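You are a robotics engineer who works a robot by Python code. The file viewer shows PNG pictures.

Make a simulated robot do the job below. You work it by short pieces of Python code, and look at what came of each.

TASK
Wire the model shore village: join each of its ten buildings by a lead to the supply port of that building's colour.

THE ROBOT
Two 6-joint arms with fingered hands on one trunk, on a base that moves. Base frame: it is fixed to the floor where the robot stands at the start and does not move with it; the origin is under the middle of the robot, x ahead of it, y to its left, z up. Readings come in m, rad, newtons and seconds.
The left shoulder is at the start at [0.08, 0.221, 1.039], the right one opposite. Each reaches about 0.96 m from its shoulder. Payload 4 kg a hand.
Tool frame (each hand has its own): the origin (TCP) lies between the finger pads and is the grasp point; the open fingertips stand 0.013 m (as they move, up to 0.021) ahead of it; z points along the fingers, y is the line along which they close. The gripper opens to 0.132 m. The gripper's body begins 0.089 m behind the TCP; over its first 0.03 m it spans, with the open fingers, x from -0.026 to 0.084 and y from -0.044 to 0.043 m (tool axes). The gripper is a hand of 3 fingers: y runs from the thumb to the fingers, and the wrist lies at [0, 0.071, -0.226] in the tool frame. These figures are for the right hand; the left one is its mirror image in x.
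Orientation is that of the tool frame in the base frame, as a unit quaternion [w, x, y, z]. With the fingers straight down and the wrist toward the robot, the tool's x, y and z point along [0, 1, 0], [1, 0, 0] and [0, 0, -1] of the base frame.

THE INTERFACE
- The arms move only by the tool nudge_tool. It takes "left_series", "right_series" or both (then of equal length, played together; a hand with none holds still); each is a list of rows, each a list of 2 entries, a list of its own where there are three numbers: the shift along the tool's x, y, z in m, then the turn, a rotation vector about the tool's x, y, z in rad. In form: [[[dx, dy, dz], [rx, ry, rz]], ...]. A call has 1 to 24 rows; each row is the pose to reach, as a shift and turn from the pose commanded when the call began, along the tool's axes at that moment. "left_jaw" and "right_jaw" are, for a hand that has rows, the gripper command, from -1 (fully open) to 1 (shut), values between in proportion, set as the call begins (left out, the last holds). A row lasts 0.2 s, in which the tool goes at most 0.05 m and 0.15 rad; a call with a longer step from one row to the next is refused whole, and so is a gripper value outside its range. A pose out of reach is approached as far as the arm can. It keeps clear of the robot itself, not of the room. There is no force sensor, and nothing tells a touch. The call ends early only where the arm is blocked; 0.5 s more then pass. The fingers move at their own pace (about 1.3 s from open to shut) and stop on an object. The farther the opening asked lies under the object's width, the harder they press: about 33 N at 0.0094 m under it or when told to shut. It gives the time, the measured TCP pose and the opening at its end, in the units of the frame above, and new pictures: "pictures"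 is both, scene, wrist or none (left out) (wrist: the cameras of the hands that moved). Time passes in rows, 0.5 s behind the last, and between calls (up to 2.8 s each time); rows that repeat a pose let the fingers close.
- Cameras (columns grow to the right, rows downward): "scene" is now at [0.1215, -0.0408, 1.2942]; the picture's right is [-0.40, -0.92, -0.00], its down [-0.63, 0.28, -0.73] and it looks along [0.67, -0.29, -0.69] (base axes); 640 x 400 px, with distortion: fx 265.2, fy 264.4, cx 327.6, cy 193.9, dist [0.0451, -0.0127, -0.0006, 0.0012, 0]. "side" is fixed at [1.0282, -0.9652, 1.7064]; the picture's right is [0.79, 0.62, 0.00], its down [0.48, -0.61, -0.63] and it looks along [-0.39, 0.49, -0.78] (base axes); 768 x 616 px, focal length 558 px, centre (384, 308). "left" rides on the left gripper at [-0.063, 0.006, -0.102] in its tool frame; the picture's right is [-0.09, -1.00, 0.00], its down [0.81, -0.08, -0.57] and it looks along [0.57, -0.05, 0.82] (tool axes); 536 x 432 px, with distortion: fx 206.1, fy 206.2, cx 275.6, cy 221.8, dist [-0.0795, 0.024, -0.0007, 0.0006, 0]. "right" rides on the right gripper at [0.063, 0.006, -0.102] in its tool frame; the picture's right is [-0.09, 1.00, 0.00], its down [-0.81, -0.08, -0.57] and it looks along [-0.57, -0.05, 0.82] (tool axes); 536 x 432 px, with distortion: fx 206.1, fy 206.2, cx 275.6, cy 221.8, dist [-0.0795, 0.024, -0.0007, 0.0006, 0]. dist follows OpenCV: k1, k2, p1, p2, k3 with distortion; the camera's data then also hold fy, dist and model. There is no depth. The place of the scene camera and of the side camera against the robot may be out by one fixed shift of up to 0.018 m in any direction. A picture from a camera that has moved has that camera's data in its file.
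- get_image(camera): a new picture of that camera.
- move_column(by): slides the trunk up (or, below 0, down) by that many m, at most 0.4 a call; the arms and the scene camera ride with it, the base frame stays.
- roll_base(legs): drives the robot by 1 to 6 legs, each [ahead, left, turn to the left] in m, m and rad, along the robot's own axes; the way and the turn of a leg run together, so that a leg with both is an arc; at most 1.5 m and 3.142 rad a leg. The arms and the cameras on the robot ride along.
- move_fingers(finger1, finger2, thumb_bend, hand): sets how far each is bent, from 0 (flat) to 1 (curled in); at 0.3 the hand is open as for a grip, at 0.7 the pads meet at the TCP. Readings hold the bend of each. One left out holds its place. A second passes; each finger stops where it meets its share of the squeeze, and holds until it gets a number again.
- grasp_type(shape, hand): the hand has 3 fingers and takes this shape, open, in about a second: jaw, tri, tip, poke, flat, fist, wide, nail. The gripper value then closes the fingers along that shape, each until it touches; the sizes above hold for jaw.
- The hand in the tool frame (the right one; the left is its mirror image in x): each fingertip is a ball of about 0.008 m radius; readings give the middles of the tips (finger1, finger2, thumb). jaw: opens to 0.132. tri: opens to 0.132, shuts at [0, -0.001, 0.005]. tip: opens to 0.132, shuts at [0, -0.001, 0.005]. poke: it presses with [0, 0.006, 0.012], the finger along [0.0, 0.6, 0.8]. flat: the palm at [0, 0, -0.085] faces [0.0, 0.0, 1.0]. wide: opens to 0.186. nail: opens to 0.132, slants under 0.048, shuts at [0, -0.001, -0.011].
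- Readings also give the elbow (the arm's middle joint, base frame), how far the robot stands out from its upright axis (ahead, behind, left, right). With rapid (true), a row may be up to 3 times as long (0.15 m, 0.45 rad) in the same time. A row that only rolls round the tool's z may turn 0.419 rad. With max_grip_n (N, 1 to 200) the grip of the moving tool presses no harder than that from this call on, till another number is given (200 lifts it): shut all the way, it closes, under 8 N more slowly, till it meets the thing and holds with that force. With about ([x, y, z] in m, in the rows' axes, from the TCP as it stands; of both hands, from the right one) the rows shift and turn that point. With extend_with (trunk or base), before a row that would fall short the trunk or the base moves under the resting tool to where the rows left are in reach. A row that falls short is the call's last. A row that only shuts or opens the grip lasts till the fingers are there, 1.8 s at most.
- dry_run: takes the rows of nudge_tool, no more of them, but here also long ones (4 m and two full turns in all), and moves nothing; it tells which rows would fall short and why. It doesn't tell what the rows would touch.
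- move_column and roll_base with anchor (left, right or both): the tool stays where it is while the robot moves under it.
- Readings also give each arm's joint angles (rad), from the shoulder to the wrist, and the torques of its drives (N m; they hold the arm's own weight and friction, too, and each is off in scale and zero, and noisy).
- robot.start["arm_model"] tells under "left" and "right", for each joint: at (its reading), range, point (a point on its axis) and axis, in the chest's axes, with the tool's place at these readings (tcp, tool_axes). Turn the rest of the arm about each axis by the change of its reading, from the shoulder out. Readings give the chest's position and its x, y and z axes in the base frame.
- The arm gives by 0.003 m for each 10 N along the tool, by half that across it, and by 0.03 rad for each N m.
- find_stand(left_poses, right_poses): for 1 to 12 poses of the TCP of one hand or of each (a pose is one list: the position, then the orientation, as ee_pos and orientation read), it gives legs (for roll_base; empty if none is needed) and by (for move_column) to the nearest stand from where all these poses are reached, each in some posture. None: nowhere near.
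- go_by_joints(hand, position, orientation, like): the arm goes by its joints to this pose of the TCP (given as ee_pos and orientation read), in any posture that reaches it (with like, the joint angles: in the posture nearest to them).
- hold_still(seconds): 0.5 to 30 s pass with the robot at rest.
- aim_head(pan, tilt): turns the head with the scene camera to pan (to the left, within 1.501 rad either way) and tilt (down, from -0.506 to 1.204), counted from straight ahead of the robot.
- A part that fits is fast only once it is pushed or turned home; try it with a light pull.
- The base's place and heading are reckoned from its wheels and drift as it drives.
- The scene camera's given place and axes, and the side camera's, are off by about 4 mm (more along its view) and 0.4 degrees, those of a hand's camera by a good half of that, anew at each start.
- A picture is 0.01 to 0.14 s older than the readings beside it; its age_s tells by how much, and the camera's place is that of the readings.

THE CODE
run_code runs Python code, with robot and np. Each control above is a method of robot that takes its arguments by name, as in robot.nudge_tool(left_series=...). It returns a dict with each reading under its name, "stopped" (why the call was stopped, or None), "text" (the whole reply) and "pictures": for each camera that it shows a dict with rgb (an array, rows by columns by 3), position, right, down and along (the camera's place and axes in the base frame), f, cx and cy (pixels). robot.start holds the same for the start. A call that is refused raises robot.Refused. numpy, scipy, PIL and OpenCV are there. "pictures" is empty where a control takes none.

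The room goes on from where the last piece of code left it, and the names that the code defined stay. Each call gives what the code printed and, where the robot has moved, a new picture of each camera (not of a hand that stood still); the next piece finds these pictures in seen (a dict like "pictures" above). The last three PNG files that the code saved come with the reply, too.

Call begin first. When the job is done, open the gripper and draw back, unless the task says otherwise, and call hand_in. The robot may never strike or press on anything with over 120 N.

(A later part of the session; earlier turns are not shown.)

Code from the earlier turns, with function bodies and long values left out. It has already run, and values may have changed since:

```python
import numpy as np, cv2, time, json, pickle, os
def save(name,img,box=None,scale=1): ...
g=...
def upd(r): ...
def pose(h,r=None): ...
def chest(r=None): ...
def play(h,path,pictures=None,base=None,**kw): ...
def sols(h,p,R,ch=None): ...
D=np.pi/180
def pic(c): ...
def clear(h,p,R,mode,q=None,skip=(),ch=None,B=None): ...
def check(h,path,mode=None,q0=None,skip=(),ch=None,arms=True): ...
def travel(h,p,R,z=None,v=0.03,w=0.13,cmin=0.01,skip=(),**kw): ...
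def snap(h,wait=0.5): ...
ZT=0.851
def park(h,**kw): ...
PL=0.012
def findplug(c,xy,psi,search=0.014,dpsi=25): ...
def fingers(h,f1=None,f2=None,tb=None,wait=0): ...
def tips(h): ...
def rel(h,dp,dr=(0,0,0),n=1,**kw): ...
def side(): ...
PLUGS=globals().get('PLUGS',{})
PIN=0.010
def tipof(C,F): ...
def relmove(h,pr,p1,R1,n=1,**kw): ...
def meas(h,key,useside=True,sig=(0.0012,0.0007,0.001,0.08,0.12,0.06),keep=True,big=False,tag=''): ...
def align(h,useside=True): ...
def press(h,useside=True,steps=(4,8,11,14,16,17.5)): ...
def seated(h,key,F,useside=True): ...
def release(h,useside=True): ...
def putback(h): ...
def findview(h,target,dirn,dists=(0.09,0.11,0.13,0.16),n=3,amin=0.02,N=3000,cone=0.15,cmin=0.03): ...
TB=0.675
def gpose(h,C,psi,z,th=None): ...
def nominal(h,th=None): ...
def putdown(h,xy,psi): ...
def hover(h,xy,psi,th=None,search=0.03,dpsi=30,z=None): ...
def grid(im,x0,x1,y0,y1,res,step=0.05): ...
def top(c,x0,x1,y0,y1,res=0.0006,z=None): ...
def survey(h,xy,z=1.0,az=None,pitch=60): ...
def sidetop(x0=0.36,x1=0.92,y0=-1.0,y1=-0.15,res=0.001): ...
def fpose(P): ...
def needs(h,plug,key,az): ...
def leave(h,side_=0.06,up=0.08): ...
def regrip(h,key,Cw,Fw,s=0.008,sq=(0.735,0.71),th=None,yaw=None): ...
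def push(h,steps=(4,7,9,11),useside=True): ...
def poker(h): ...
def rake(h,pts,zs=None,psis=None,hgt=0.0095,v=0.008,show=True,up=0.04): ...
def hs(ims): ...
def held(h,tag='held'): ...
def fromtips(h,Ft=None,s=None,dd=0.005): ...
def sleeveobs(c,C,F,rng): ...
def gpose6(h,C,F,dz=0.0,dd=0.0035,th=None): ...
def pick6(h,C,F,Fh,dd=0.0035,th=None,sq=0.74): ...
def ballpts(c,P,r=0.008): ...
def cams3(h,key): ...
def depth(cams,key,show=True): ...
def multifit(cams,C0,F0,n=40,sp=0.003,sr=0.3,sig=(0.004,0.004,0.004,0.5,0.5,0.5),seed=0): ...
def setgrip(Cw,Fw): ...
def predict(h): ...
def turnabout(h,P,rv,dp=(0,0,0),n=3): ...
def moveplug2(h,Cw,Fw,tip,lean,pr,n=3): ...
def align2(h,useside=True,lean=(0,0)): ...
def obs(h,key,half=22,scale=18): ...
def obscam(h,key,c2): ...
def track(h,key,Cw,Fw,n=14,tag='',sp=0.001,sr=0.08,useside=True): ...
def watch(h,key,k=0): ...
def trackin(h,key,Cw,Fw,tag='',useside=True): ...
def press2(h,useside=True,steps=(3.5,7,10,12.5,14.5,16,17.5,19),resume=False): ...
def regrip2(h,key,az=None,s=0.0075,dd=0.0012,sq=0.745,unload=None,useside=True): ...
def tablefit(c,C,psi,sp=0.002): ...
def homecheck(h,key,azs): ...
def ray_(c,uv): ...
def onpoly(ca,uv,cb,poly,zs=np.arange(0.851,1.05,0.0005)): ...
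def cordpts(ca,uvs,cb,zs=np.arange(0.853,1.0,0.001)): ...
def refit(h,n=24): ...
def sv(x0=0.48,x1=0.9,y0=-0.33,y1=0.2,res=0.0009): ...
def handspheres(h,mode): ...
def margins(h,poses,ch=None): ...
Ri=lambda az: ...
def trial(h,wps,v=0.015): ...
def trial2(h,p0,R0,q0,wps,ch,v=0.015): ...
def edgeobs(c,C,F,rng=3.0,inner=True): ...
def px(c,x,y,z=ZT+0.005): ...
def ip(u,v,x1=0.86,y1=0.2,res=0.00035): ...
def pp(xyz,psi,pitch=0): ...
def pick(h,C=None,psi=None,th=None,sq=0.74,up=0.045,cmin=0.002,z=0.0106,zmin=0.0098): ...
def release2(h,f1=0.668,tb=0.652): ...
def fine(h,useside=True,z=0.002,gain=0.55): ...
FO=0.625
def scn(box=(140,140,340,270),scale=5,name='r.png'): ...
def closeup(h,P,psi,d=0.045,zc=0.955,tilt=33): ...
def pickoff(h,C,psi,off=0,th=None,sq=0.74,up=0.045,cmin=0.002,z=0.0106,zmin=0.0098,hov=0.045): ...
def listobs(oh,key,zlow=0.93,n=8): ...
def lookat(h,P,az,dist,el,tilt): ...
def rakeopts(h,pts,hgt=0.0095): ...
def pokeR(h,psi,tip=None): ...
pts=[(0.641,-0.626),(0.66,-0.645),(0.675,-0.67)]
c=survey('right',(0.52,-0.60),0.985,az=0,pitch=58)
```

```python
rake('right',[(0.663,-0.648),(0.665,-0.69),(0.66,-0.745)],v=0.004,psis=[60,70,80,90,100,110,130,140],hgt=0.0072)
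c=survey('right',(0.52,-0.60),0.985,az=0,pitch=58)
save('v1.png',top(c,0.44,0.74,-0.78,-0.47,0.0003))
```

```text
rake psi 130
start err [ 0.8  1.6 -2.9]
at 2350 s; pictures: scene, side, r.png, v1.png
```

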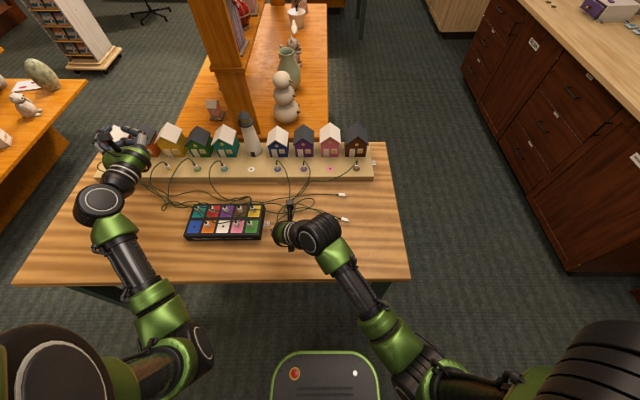

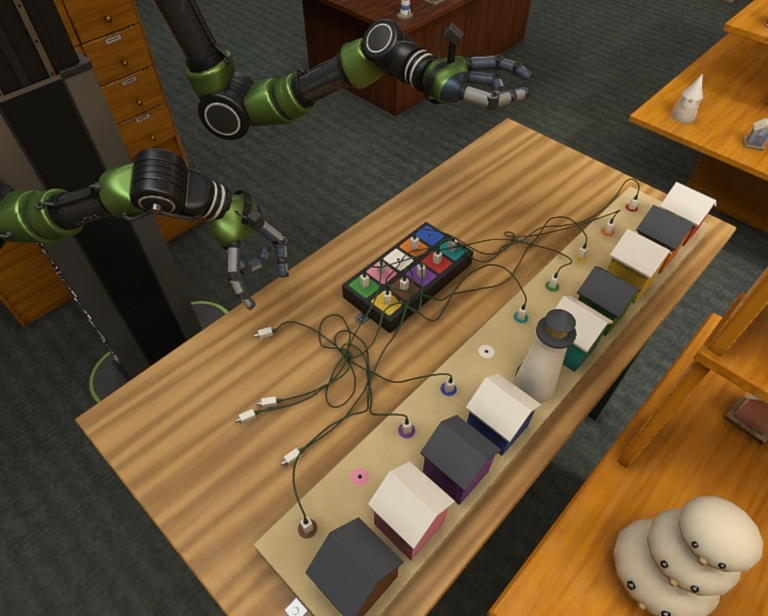

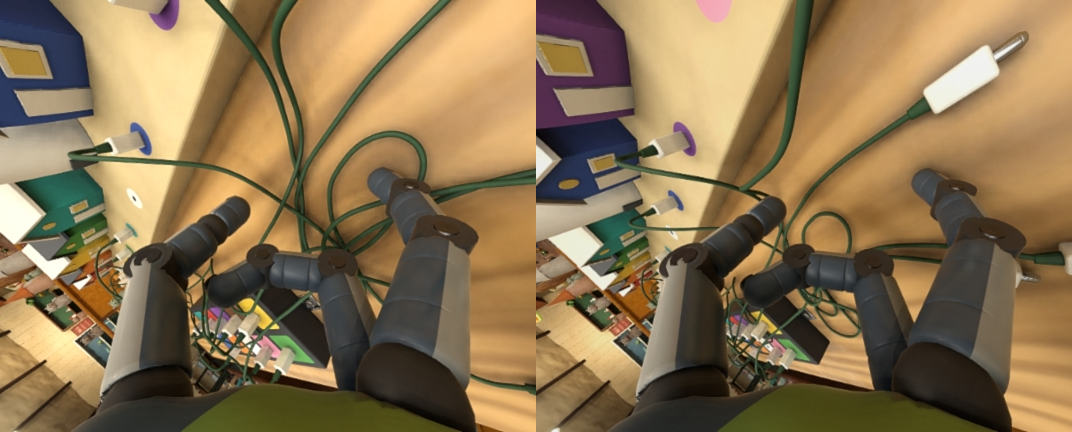

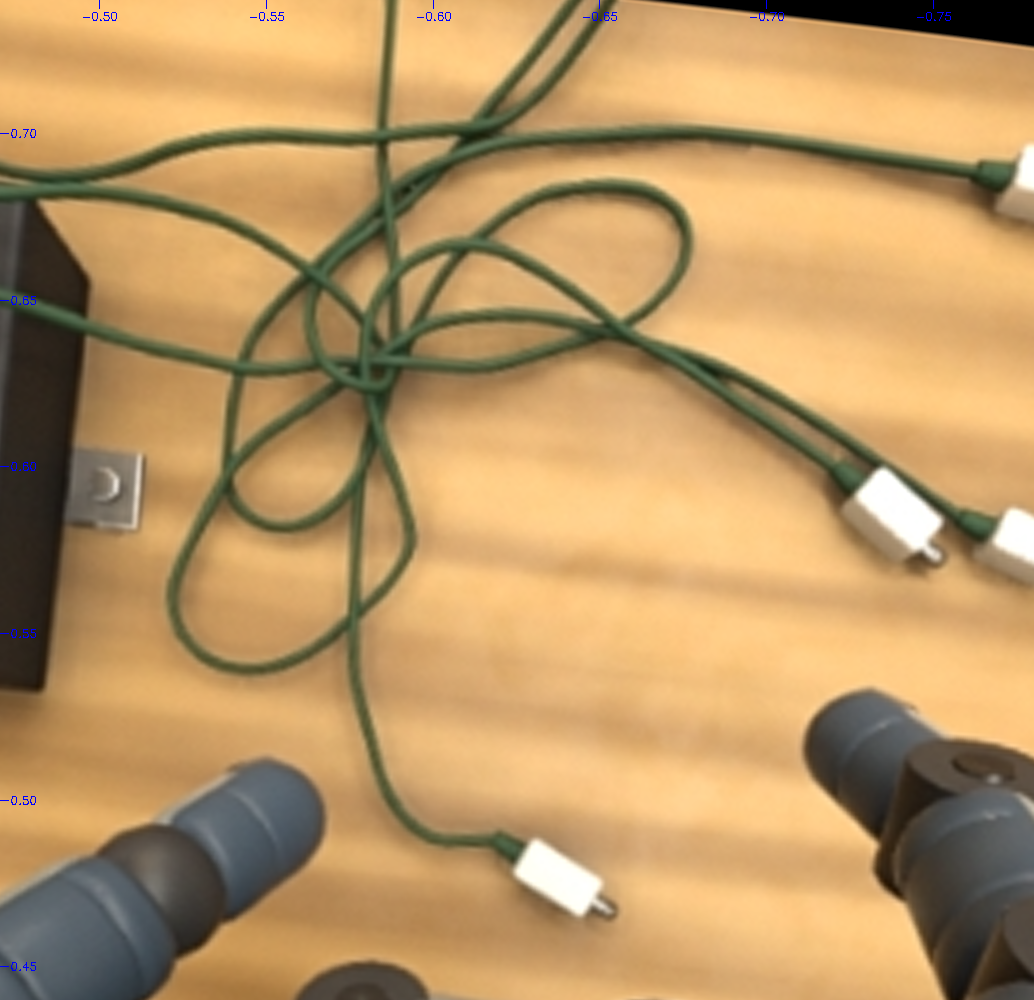

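```python
C,psi=PLUGS['Ab']=findplug(c,(0.476,-0.637),-122*D,0.008,15)[:2]; print(C,psi/D)
a=np.array([np.cos(psi),np.sin(psi)]); l=np.array([-a[1],a[0]])
P0=C[:2]+0.009*a+0.022*l
rake('right',[tuple(P0),tuple(C[:2]+0.009*a+0.004*l),tuple(C[:2]+0.006*a-0.004*l+[0,0.008])],v=0.003,psis=[80,90,100,110,130,140,160,170],hgt=0.0088)
c=survey('right',(0.48,-0.60),0.965,az=0,pitch=58)
save('v1.png',top(c,0.44,0.70,-0.72,-0.47,0.0003))
PLUGS['Ab']=findplug(c,C[:2]+[-0.005,0.01],-145*D,0.015,30)[:2]; print(PLUGS['Ab'][0],PLUGS['Ab'][1]/D)
```

```text
[ 0.4769 -0.637   0.857 ] -122.10480423451878
rake psi 160
start err [-0.9  1.7 -0.3]
[ 0.466 -0.618  0.857] -147.61043498073764
at 2362 s; pictures: scene, right, side, r.png, v1.png
```

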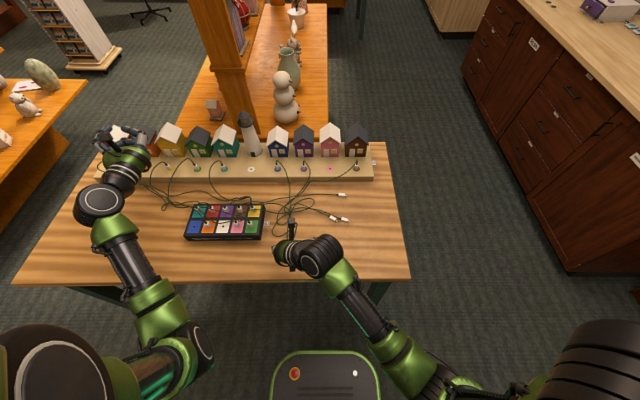

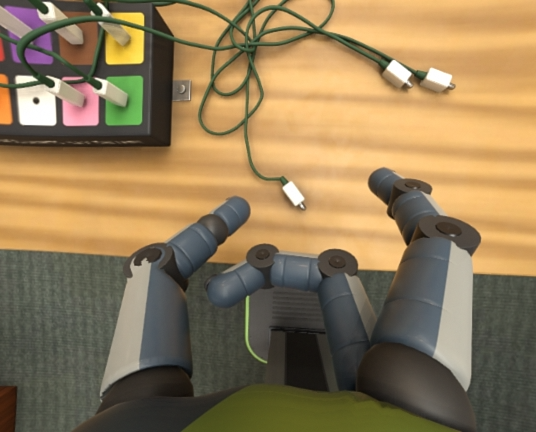

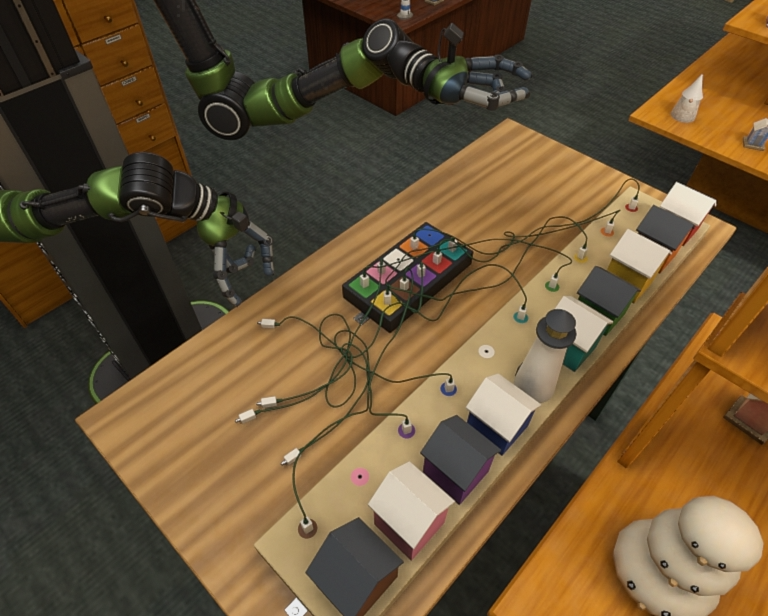

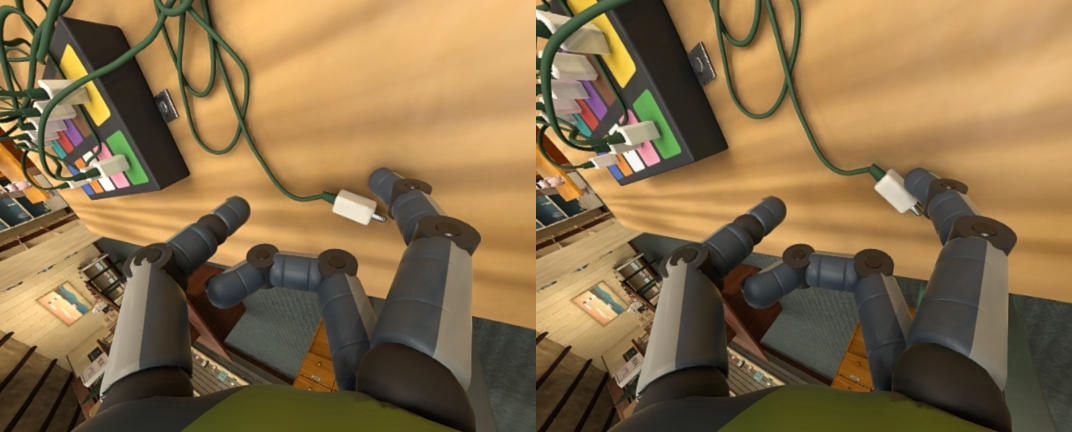

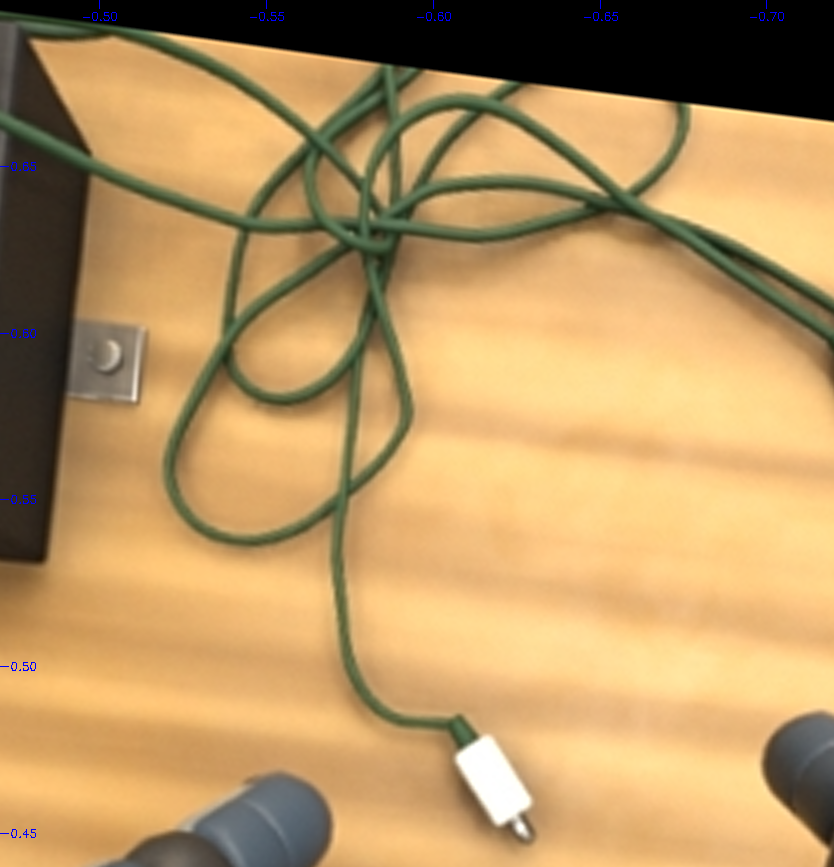

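```python
cc,Rc=chest()
for dz in (0,0.04,0.08):
    ch=(cc+[0,0,dz],Rc)
    ps=[gpose('left',PLUGS['Ab'][0],PLUGS['Ab'][1]+off*D,z) for off in (0,-8) for z in (0.0107,0.045)]
    ps2=[gpose('left',np.array([0.566,-0.552]),psi*D,z) for psi in (180,165,150) for z in (0.0107,0.03)]
    print(dz,margins('left',ps,ch),margins('left',ps2,ch))
print([clear('left',p,R,'pinch',skip=('table',)) for p,R in ps+ps2])
```

```text
0 [0.1, 0.03, 0.2, 0.14] [0.47, 0.4, -9, 0.35, -9, -9]
0.04 [0.18, 0.11, 0.29, 0.22] [-9, 0.36, -9, -9, -9, -9]
0.08 [0.28, 0.19, 0.39, 0.3] [-9, -9, -9, -9, -9, -9]
[(0.026939544932855497, 'supply', 23), (0.04717201437225973, 'Sgreen', 23), (0.03554044521880815, 'supply', 23), (0.05518813337228027, 'Sgreen', 23), (0.006397855755578004, 'supply', 4), (0.01706040783022412, 'supply', 4), (0.009862258106484827, 'supply', 4), (0.01936852780049549, 'supply', 4), (0.016293568021020784, 'supply', 4), (0.024146261192771055, 'supply', 4)]
at 2362 s; pictures: none, as the robot has not moved
```

```python
fingers('right',FO,None,TB); park('right'); h='left'
pickoff(h,*PLUGS['Ab'],off=-6,up=0.02)
```

```text
plug [ 0.4669 -0.6169  0.8571] -147.5932533883116 129.12181091308594
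tips [[1.8, 20.0, -4.2], [-4.0, -16.5, -4.8]] sc 40 hz 10.8 err 2.0 -0.4 0.4 [0.62, 1.0, 0.67]
tips [[-0.9, 20.2, -3.9], [-7.2, -17.1, -5.2]] sc 40 hz 11.4 err -1.2 -1.0 0.8 [0.62, 1.0, 0.65]
tips [[-1.7, 20.5, -5.2], [-6.2, -16.0, -5.1]] sc 39 hz 11.4 err -0.2 0.1 -0.6 [0.62, 1.0, 0.68]
bend [0.72, 1.0, 0.65]
refit [20.9, 20.6, 20.6, 20.6, 20.6] [ 0.6  0.2 -0.1] [2.7 0.8 1. ] tips [[-6.3, 11.8, -5.5], [-6.7, -12.5, -4.4]]
gap 24.3
at 2389 s; pictures: scene, right, left, side, p.png
```

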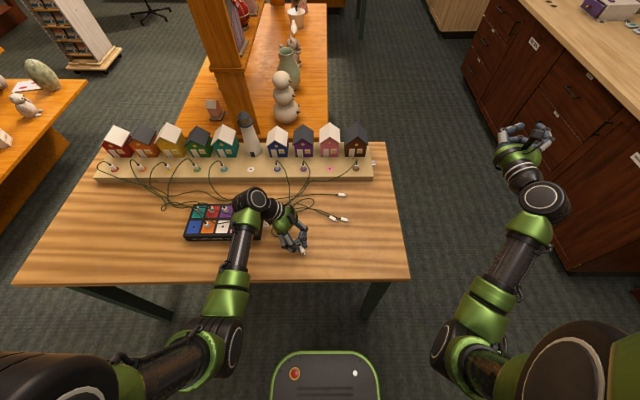

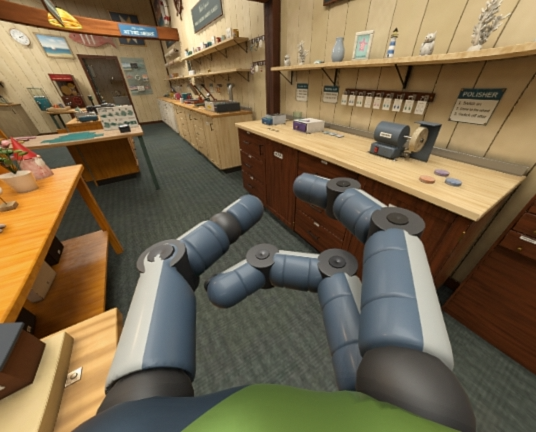

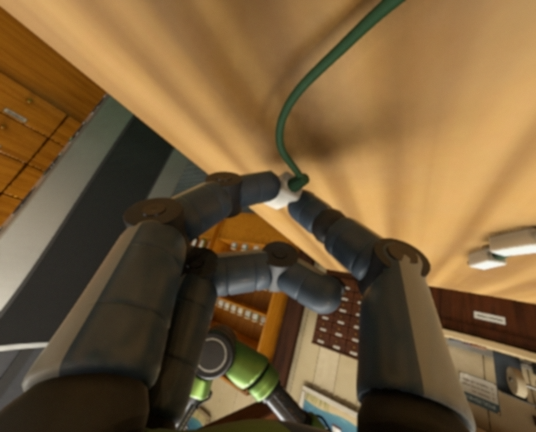

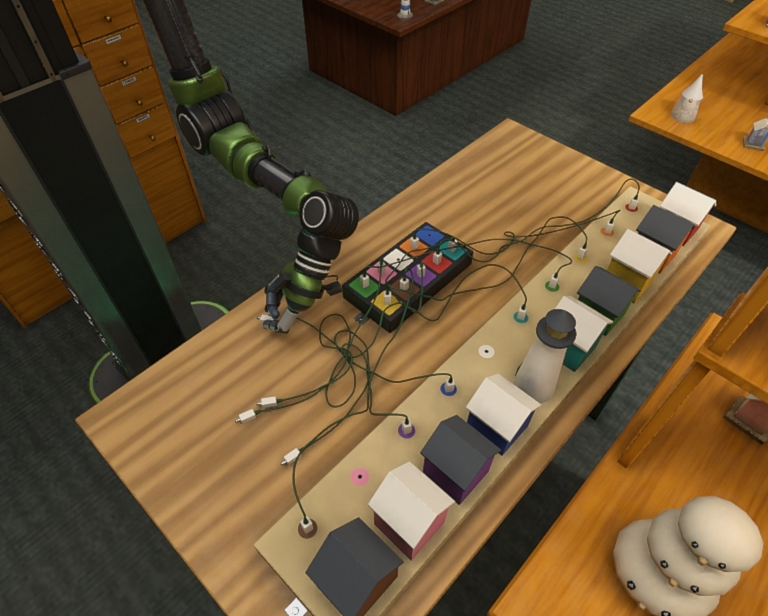

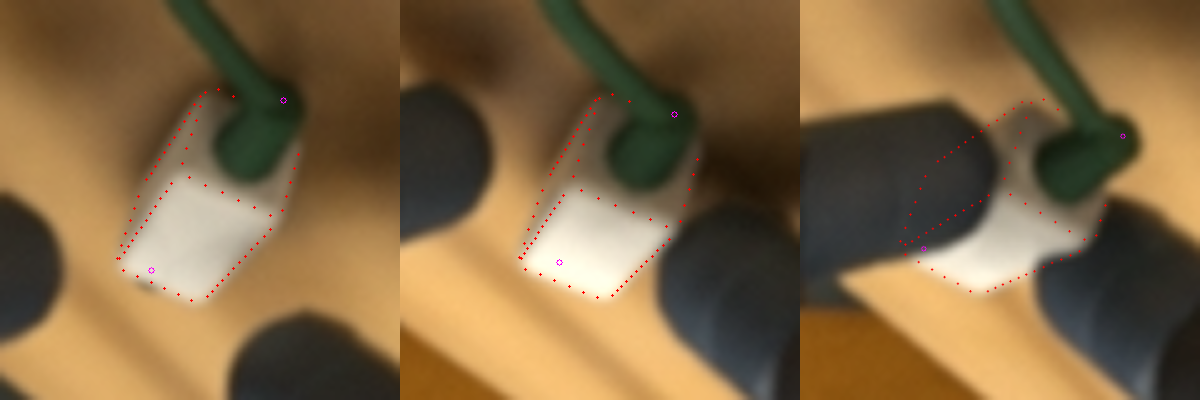

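```python
s='''
def rakestart(h,pts,psis=None,hgt=0.008,up=0.04):
    f1=tips(h)[0]; P=[np.array([p[0],p[1],ZT+hgt]) for p in pts]; bst=None
    for psi in (psis if psis is not None else range(-180,180,20)):
        R=pokeR(h,psi*D); so=[(m,q) for m,q in sols(h,P[0]-R@f1,R) if q[5]<0]
        if not so or so[0][0]<0.1: continue
        k=check(h,[(p-R@f1+[0,0,dz],R) for p,dz in [(P[0],up)]+[(p,0) for p in P]+[(P[-1],up)]],q0=so[0][1],skip=('table',))
        print(psi,k['m'],k['c'],k['a'])
        if k['m']<0.08 or k['c'][0]<0.008 or k['a']<0.02: continue
        if bst is None: bst=(0,psi,R)
    R=bst[2]; print('rake psi',bst[1]); travel(h,P[0]-R@f1+[0,0,up],R); c=snap(h)
    relmove(h,c['pose'],P[0]-R@f1+[0,0,0.002],R,n=5)
    for it in range(2):
        c=snap(h); pp_,RR=c['pose']; e=P[0]-(RR@c['tips'][0]+pp_); print('start err',(e*1000).round(1))
        if np.linalg.norm(e)>0.0012: rel(h,e*[0.7,0.7,0.8])
'''
open('/workdir/lib35.py','a').write(s); exec(s)
wl=[pp((0.49,-0.59,0.879),-165),pp((0.53,-0.565,0.879),-175),pp((0.566,-0.552,0.875),-180)]
print(trial('left',wl)[1])
poker('right'); g.ptilt=30
rakestart('right',[(0.668,-0.655),(0.665,-0.70),(0.655,-0.77)],psis=[90,80,70,60,100,130])
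print(trial('left',wl)[1])
save('v2.png',side()['rgb'],box=(200,240,420,460),scale=4)
```

```text
{'m': 0.186, 'c': (0.0152, 'Syellow', 23), 'a': 0.331, 'q': array([ 0.0327,  0.5845,  0.    ,  0.8604,  0.6701, -1.5972,  2.3774])}
90 0.366 (0.0211, 'base', 14) -0.003
80 0.728 (0.0193, 'base', 14) -0.02
70 0.676 (0.0194, 'base', 14) -0.035
60 0.466 (0.0212, 'base', 14) -0.043
100 -8 (0.02482571951792243, 'base', 14) 0.016867732747380924
130 0.807 (0.0477, 'base', 14) 0.058
rake psi 130
start err [ 0.2 -0.3 -2. ]
start err [-0.4  0.3 -1.3]
{'m': 0.183, 'c': (0.0152, 'Syellow', 23), 'a': 0.03, 'q': array([ 0.0308,  0.5772,  0.    ,  0.8718,  0.6693, -1.5989,  2.3812])}
at 2402 s; pictures: scene, right, side, v2.png
```

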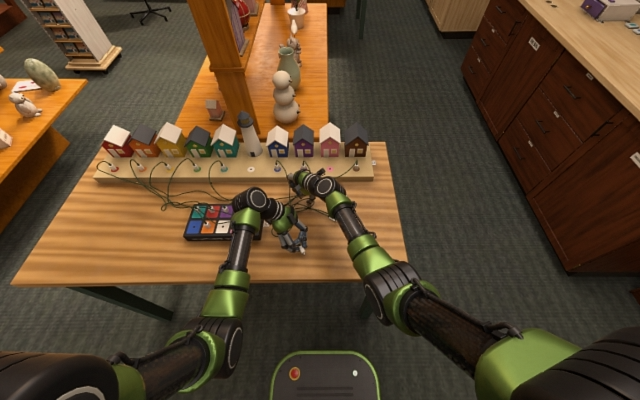

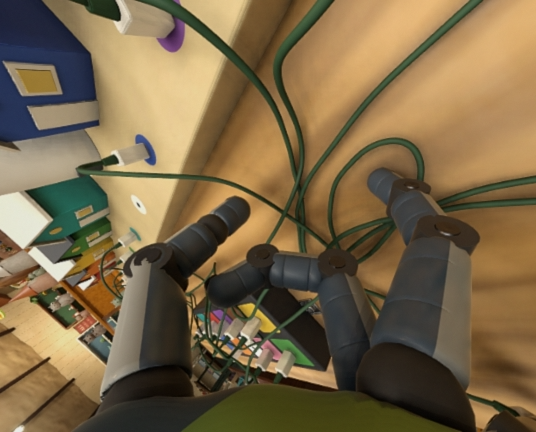

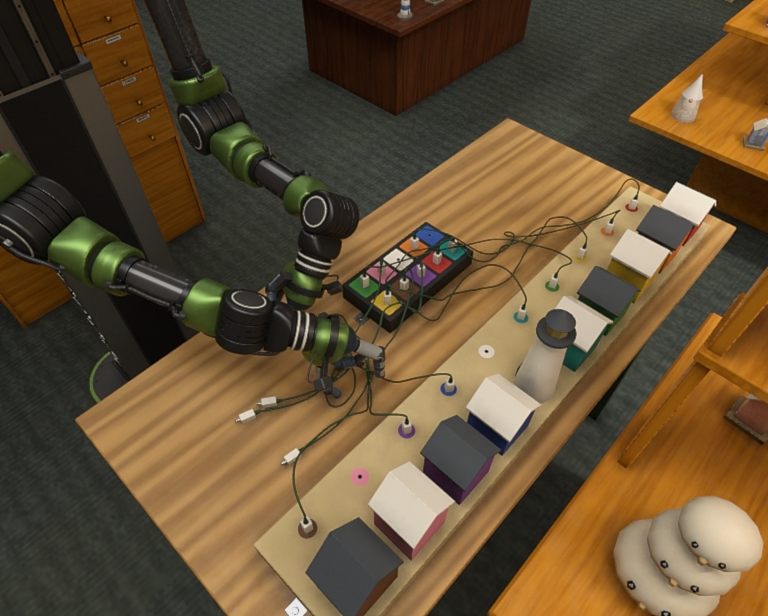

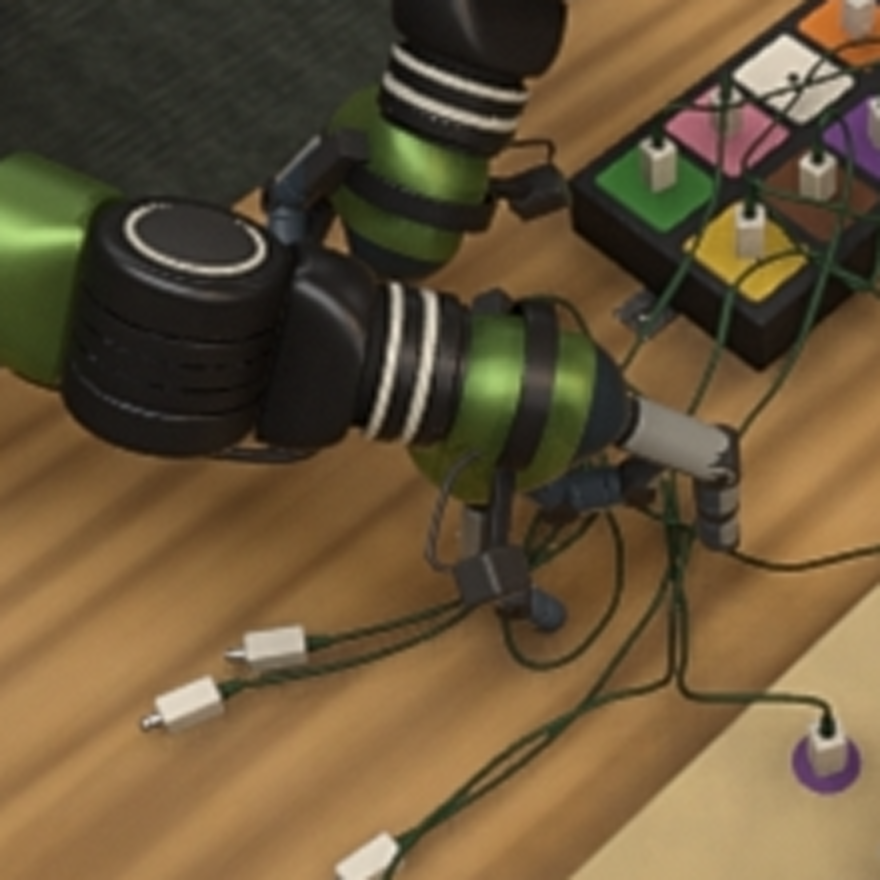

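```python
ims=[]
for w,d in [(pp((0.50,-0.585,0.879),-168),[-0.002,-0.035,0]),(pp((0.535,-0.563,0.879),-175),[-0.004,-0.028,0])]:
    path,k=trial('left',[w],v=0.01); print(k['m'],k['c'],k['a']); assert k['a']>0.02 and k['m']>0.05
    play('left',path); rel('right',d,n=9); ims.append(pic('right')['rgb']); ims.append(pic('left')['rgb'])
save('v1.png',np.vstack([np.hstack(ims[:2]),np.hstack(ims[2:])]))
save('v2.png',side()['rgb'],box=(200,240,420,460),scale=4)
```

```text
0.178 (0.0224, 'table', 14) 0.049
0.353 (0.0143, 'Syellow', 23) 0.068
at 2411 s; pictures: scene, right, left, side, v1.png, v2.png
```

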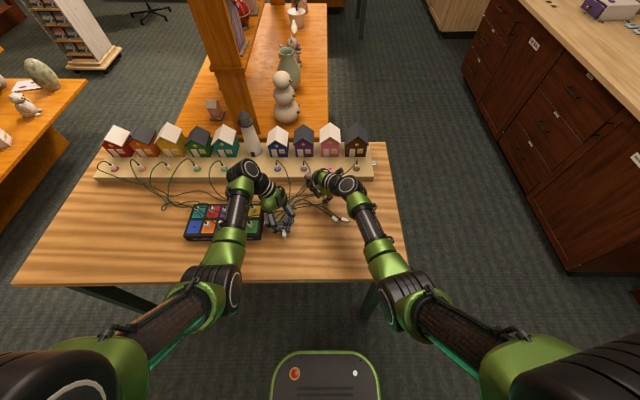

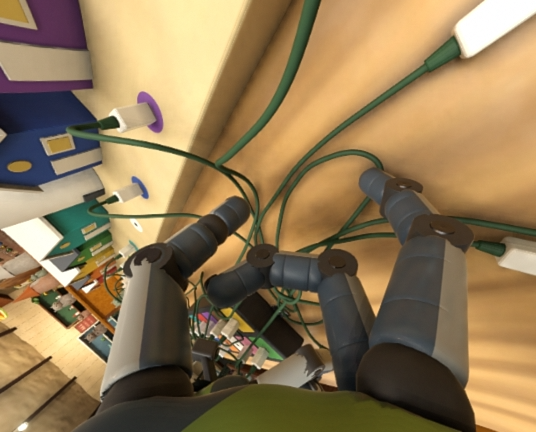

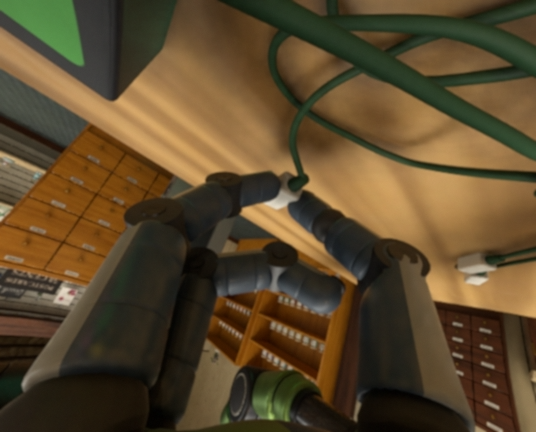

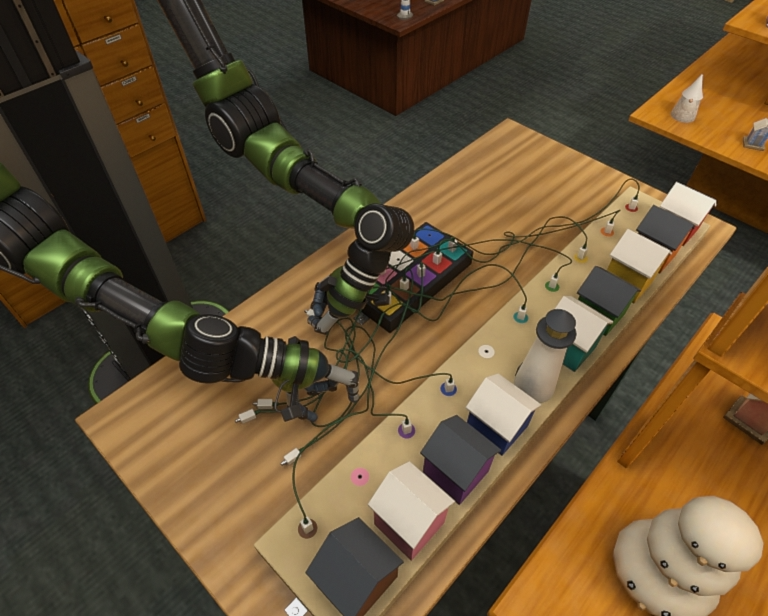

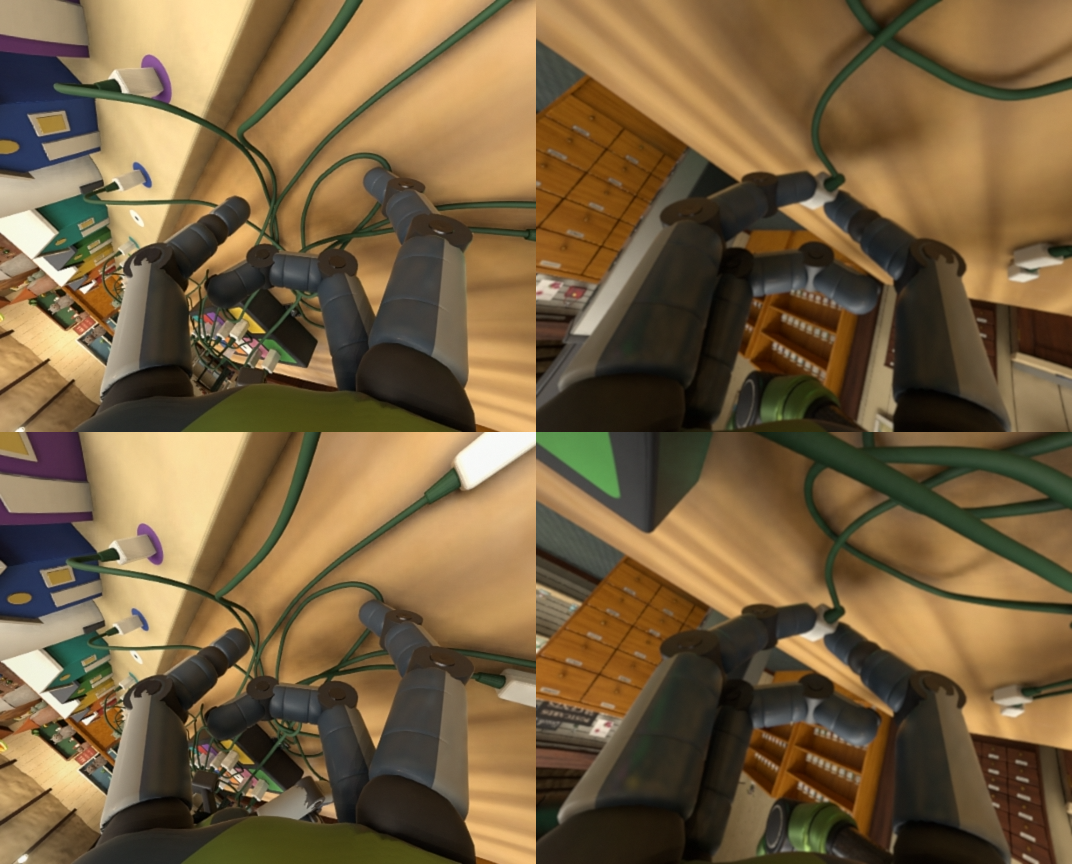

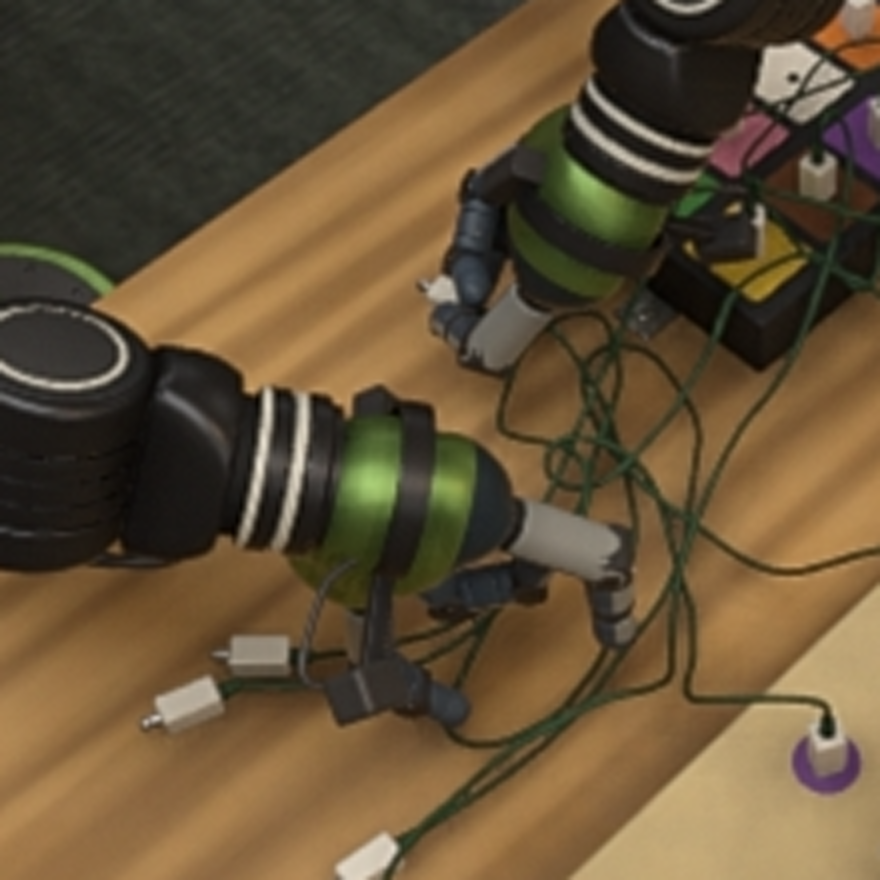

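```python
c=snap('left'); save('v1.png',top(c,0.48,0.68,-0.68,-0.47,0.0003,z=ZT+0.003))
save('v2.png',top(side(),0.48,0.72,-0.76,-0.47,0.0003,z=ZT+0.003)); print(predict('left')[0],c['position'])
```

```text
[ 0.5348 -0.5634  0.8804] [ 0.6264 -0.5145  0.9384]
at 2412 s; pictures: scene, side, v1.png, v2.png
```

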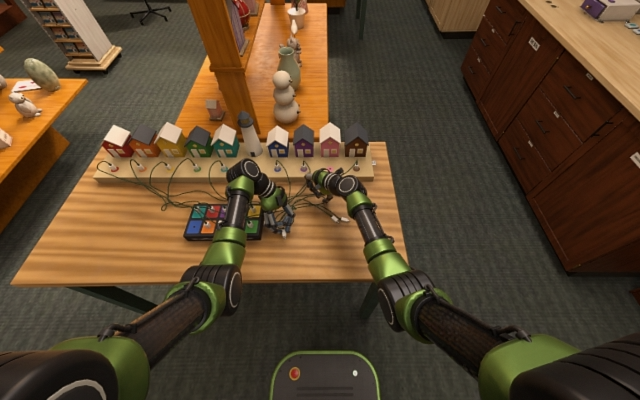

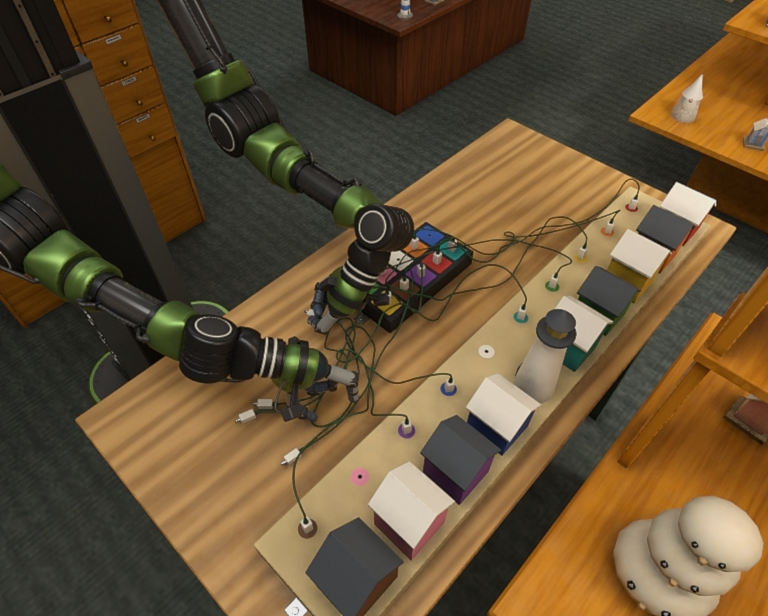

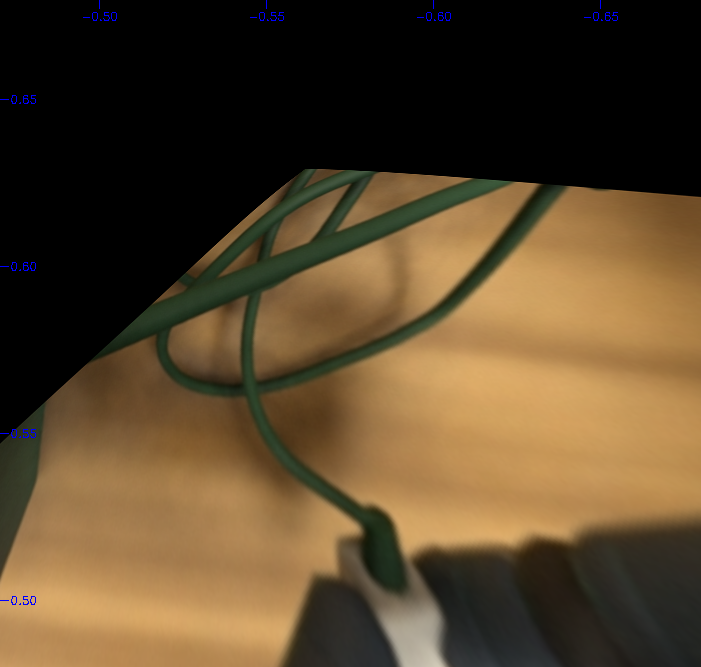

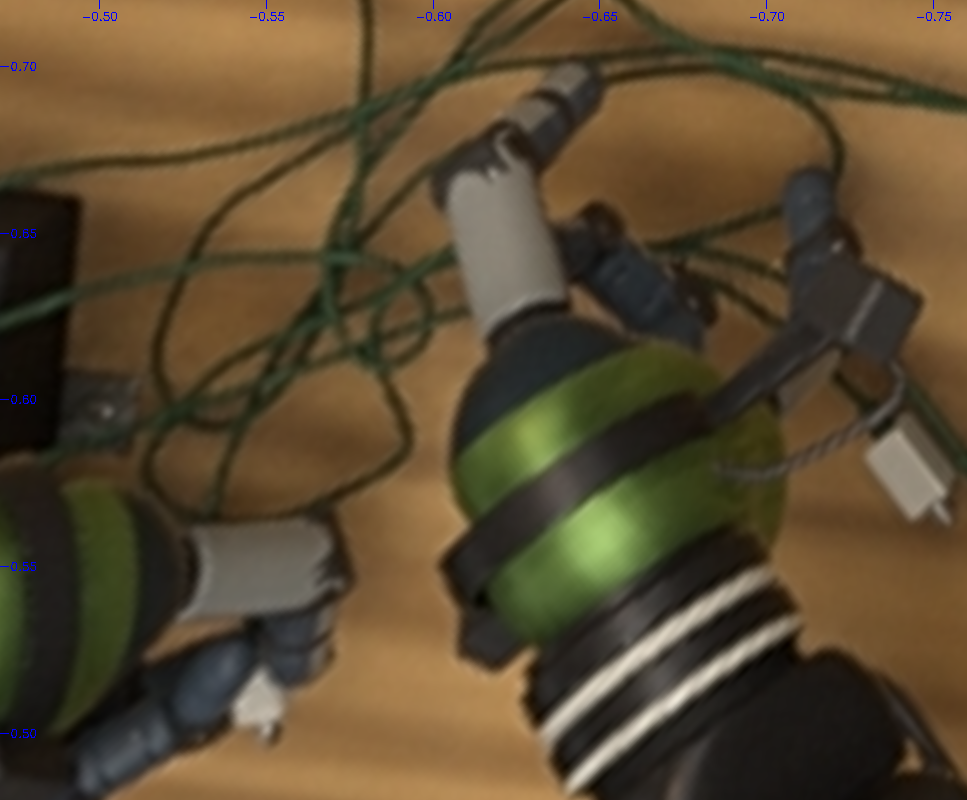

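```python
for psi in (180,172,165):
    for pt in (12,20):
        path,k=trial('left',[pp((0.581,-0.557,0.879),psi,pt),pp((0.581,-0.557,0.861),psi,pt)],v=0.01); k2=check('left',path,skip=('table',)); print(psi,pt,k['m'],k['c'],k2['c'],k['a'])
path,k=trial('left',[pp((0.578,-0.557,0.879),175,15)],v=0.01); print(k); assert k['a']>0.02 and k['m']>0.05 and k['c'][0]>0.008
play('left',path); rel('right',[-0.003,-0.018,0],n=6)
c=snap('left'); save('v1.png',top(c,0.50,0.68,-0.66,-0.47,0.0003,z=ZT+0.003))
save('v2.png',top(side(),0.48,0.72,-0.76,-0.47,0.0003,z=ZT+0.003)); print(predict('left')[0],c['position'])
```

```text
180 12 0.402 (0.0079, 'table', 14) (0.0147, 'supply', 4) 0.083
180 20 0.41 (0.0086, 'table', 14) (0.0152, 'supply', 4) 0.086
172 12 0.391 (0.0079, 'table', 14) (0.0147, 'supply', 4) 0.075
172 20 0.398 (0.0086, 'table', 14) (0.0144, 'supply', 4) 0.082
165 12 0.362 (0.0079, 'table', 14) (0.0153, 'supply', 4) 0.07
165 20 0.389 (0.0086, 'table', 14) (0.0144, 'supply', 4) 0.078
{'m': 0.397, 'c': (0.0194, 'Syellow', 23), 'a': 0.081, 'q': array([ 0.0059,  0.4264,  0.    ,  1.1887,  0.6518, -1.5612,  2.2741])}
[ 0.5769 -0.5578  0.8792] [ 0.6578 -0.5236  0.9598]
at 2416 s; pictures: scene, right, left, side, v1.png, v2.png
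```

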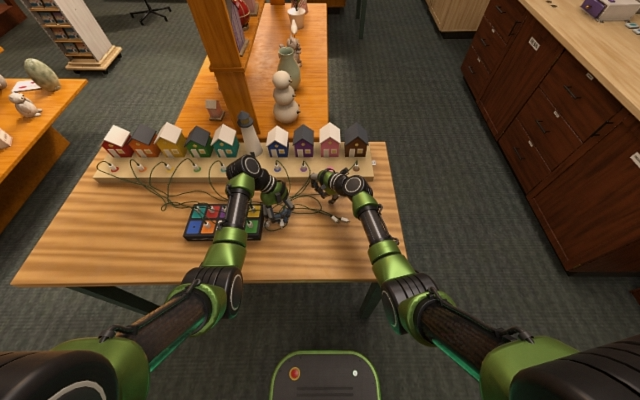

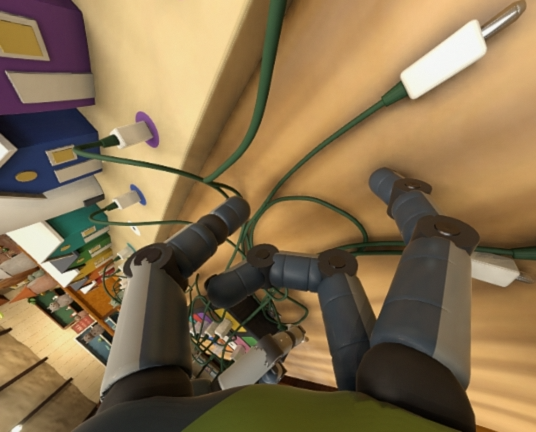

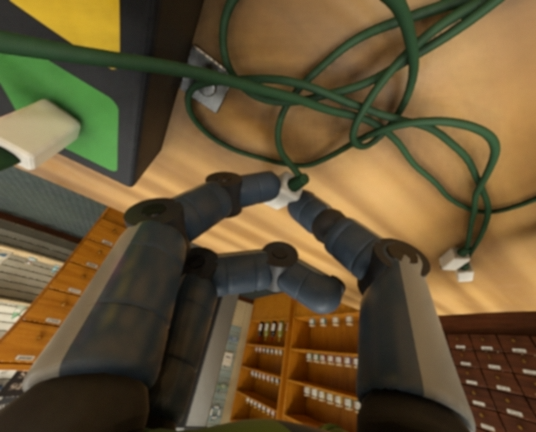

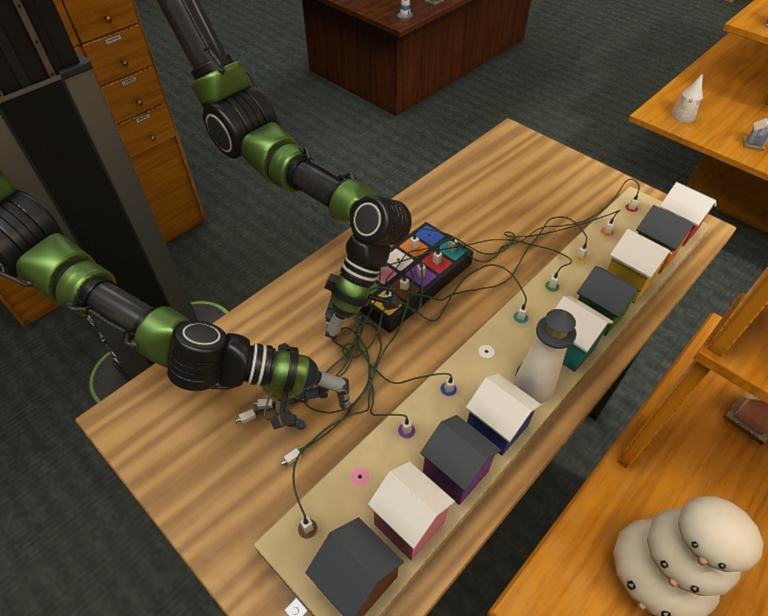

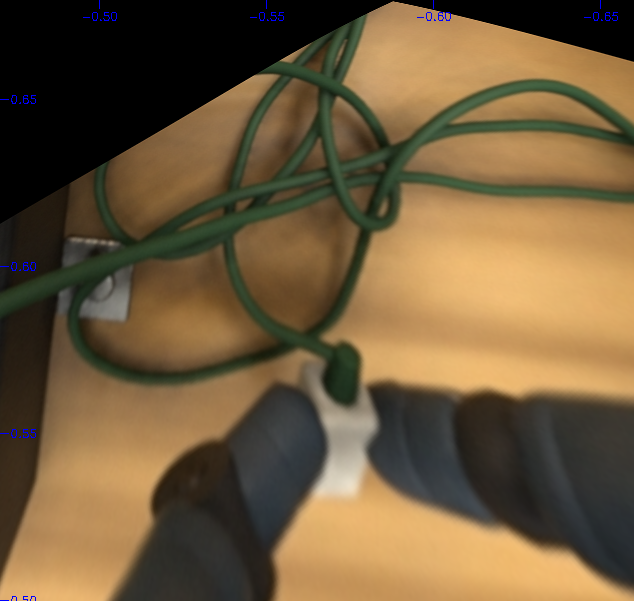

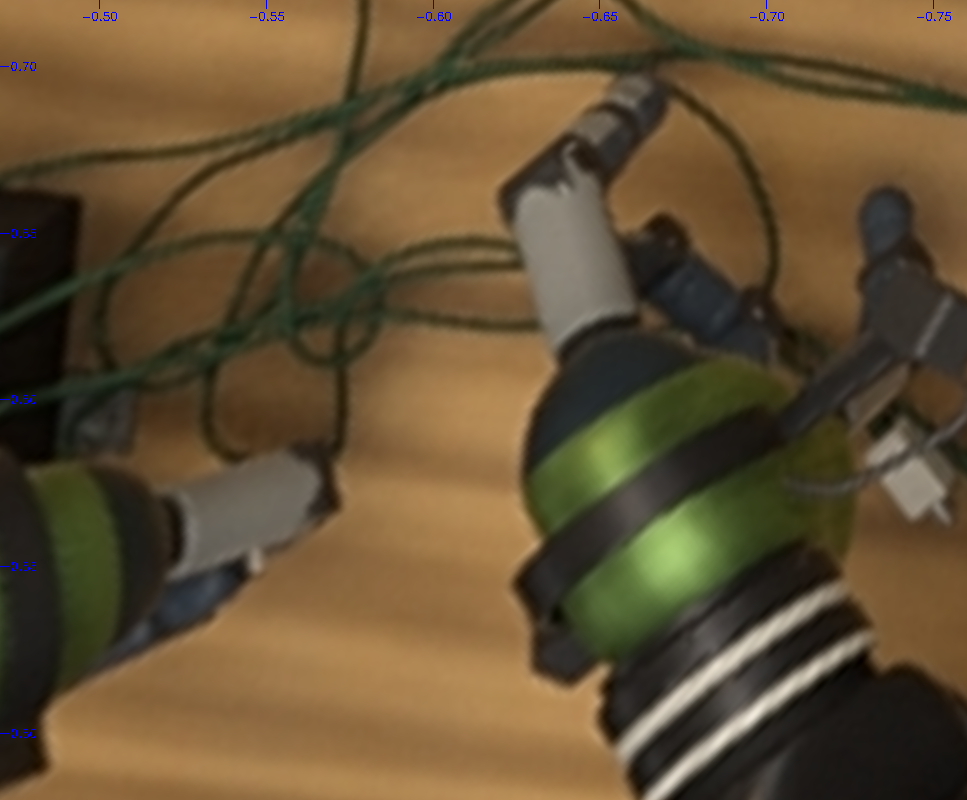

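```python
rel('right',[0,0,0.06],n=4)
def ptip(tip,psi,pitch):
    a=np.array([np.cos(psi*D)*np.cos(pitch*D),np.sin(psi*D)*np.cos(pitch*D),-np.sin(pitch*D)]); return pp(np.array(tip)-(PL+PIN)*a,psi,pitch)
h='left'
wps=[ptip((0.584,-0.548,0.868),172,38),ptip((0.584,-0.548,ZT+0.002),172,38)]
path,k=trial(h,wps,v=0.006); k2=check(h,path,skip=('table',)); print(k,k2['c']); assert k['m']>0.05 and k2['c'][0]>0.005
play(h,path); im=refit(h)
c=snap('left'); save('v1.png',top(c,0.52,0.68,-0.64,-0.47,0.00025,z=ZT+0.003)); print(tipof(*predict(h)))
save('v2.png',side()['rgb'],box=(280,280,400,400),scale=7)
```

```text
{'m': 0.485, 'c': (0.0084, 'supply', 4), 'a': 0.099, 'q': array([ 0.0263,  0.2297,  0.    ,  1.4398,  0.698 , -1.333 ,  2.    ])} (0.0084, 'supply', 4)
refit [17.9, 17.8, 17.7, 17.6, 17.6] [ 0.5 -0.3  0. ] [-0.1  1.9 -0.1] tips [[-6.4, 12.0, -5.2], [-6.4, -11.4, -5.2]]
[ 0.5839 -0.548   0.8525]
at 2420 s; pictures: scene, right, left, side, v1.png, v2.png
```

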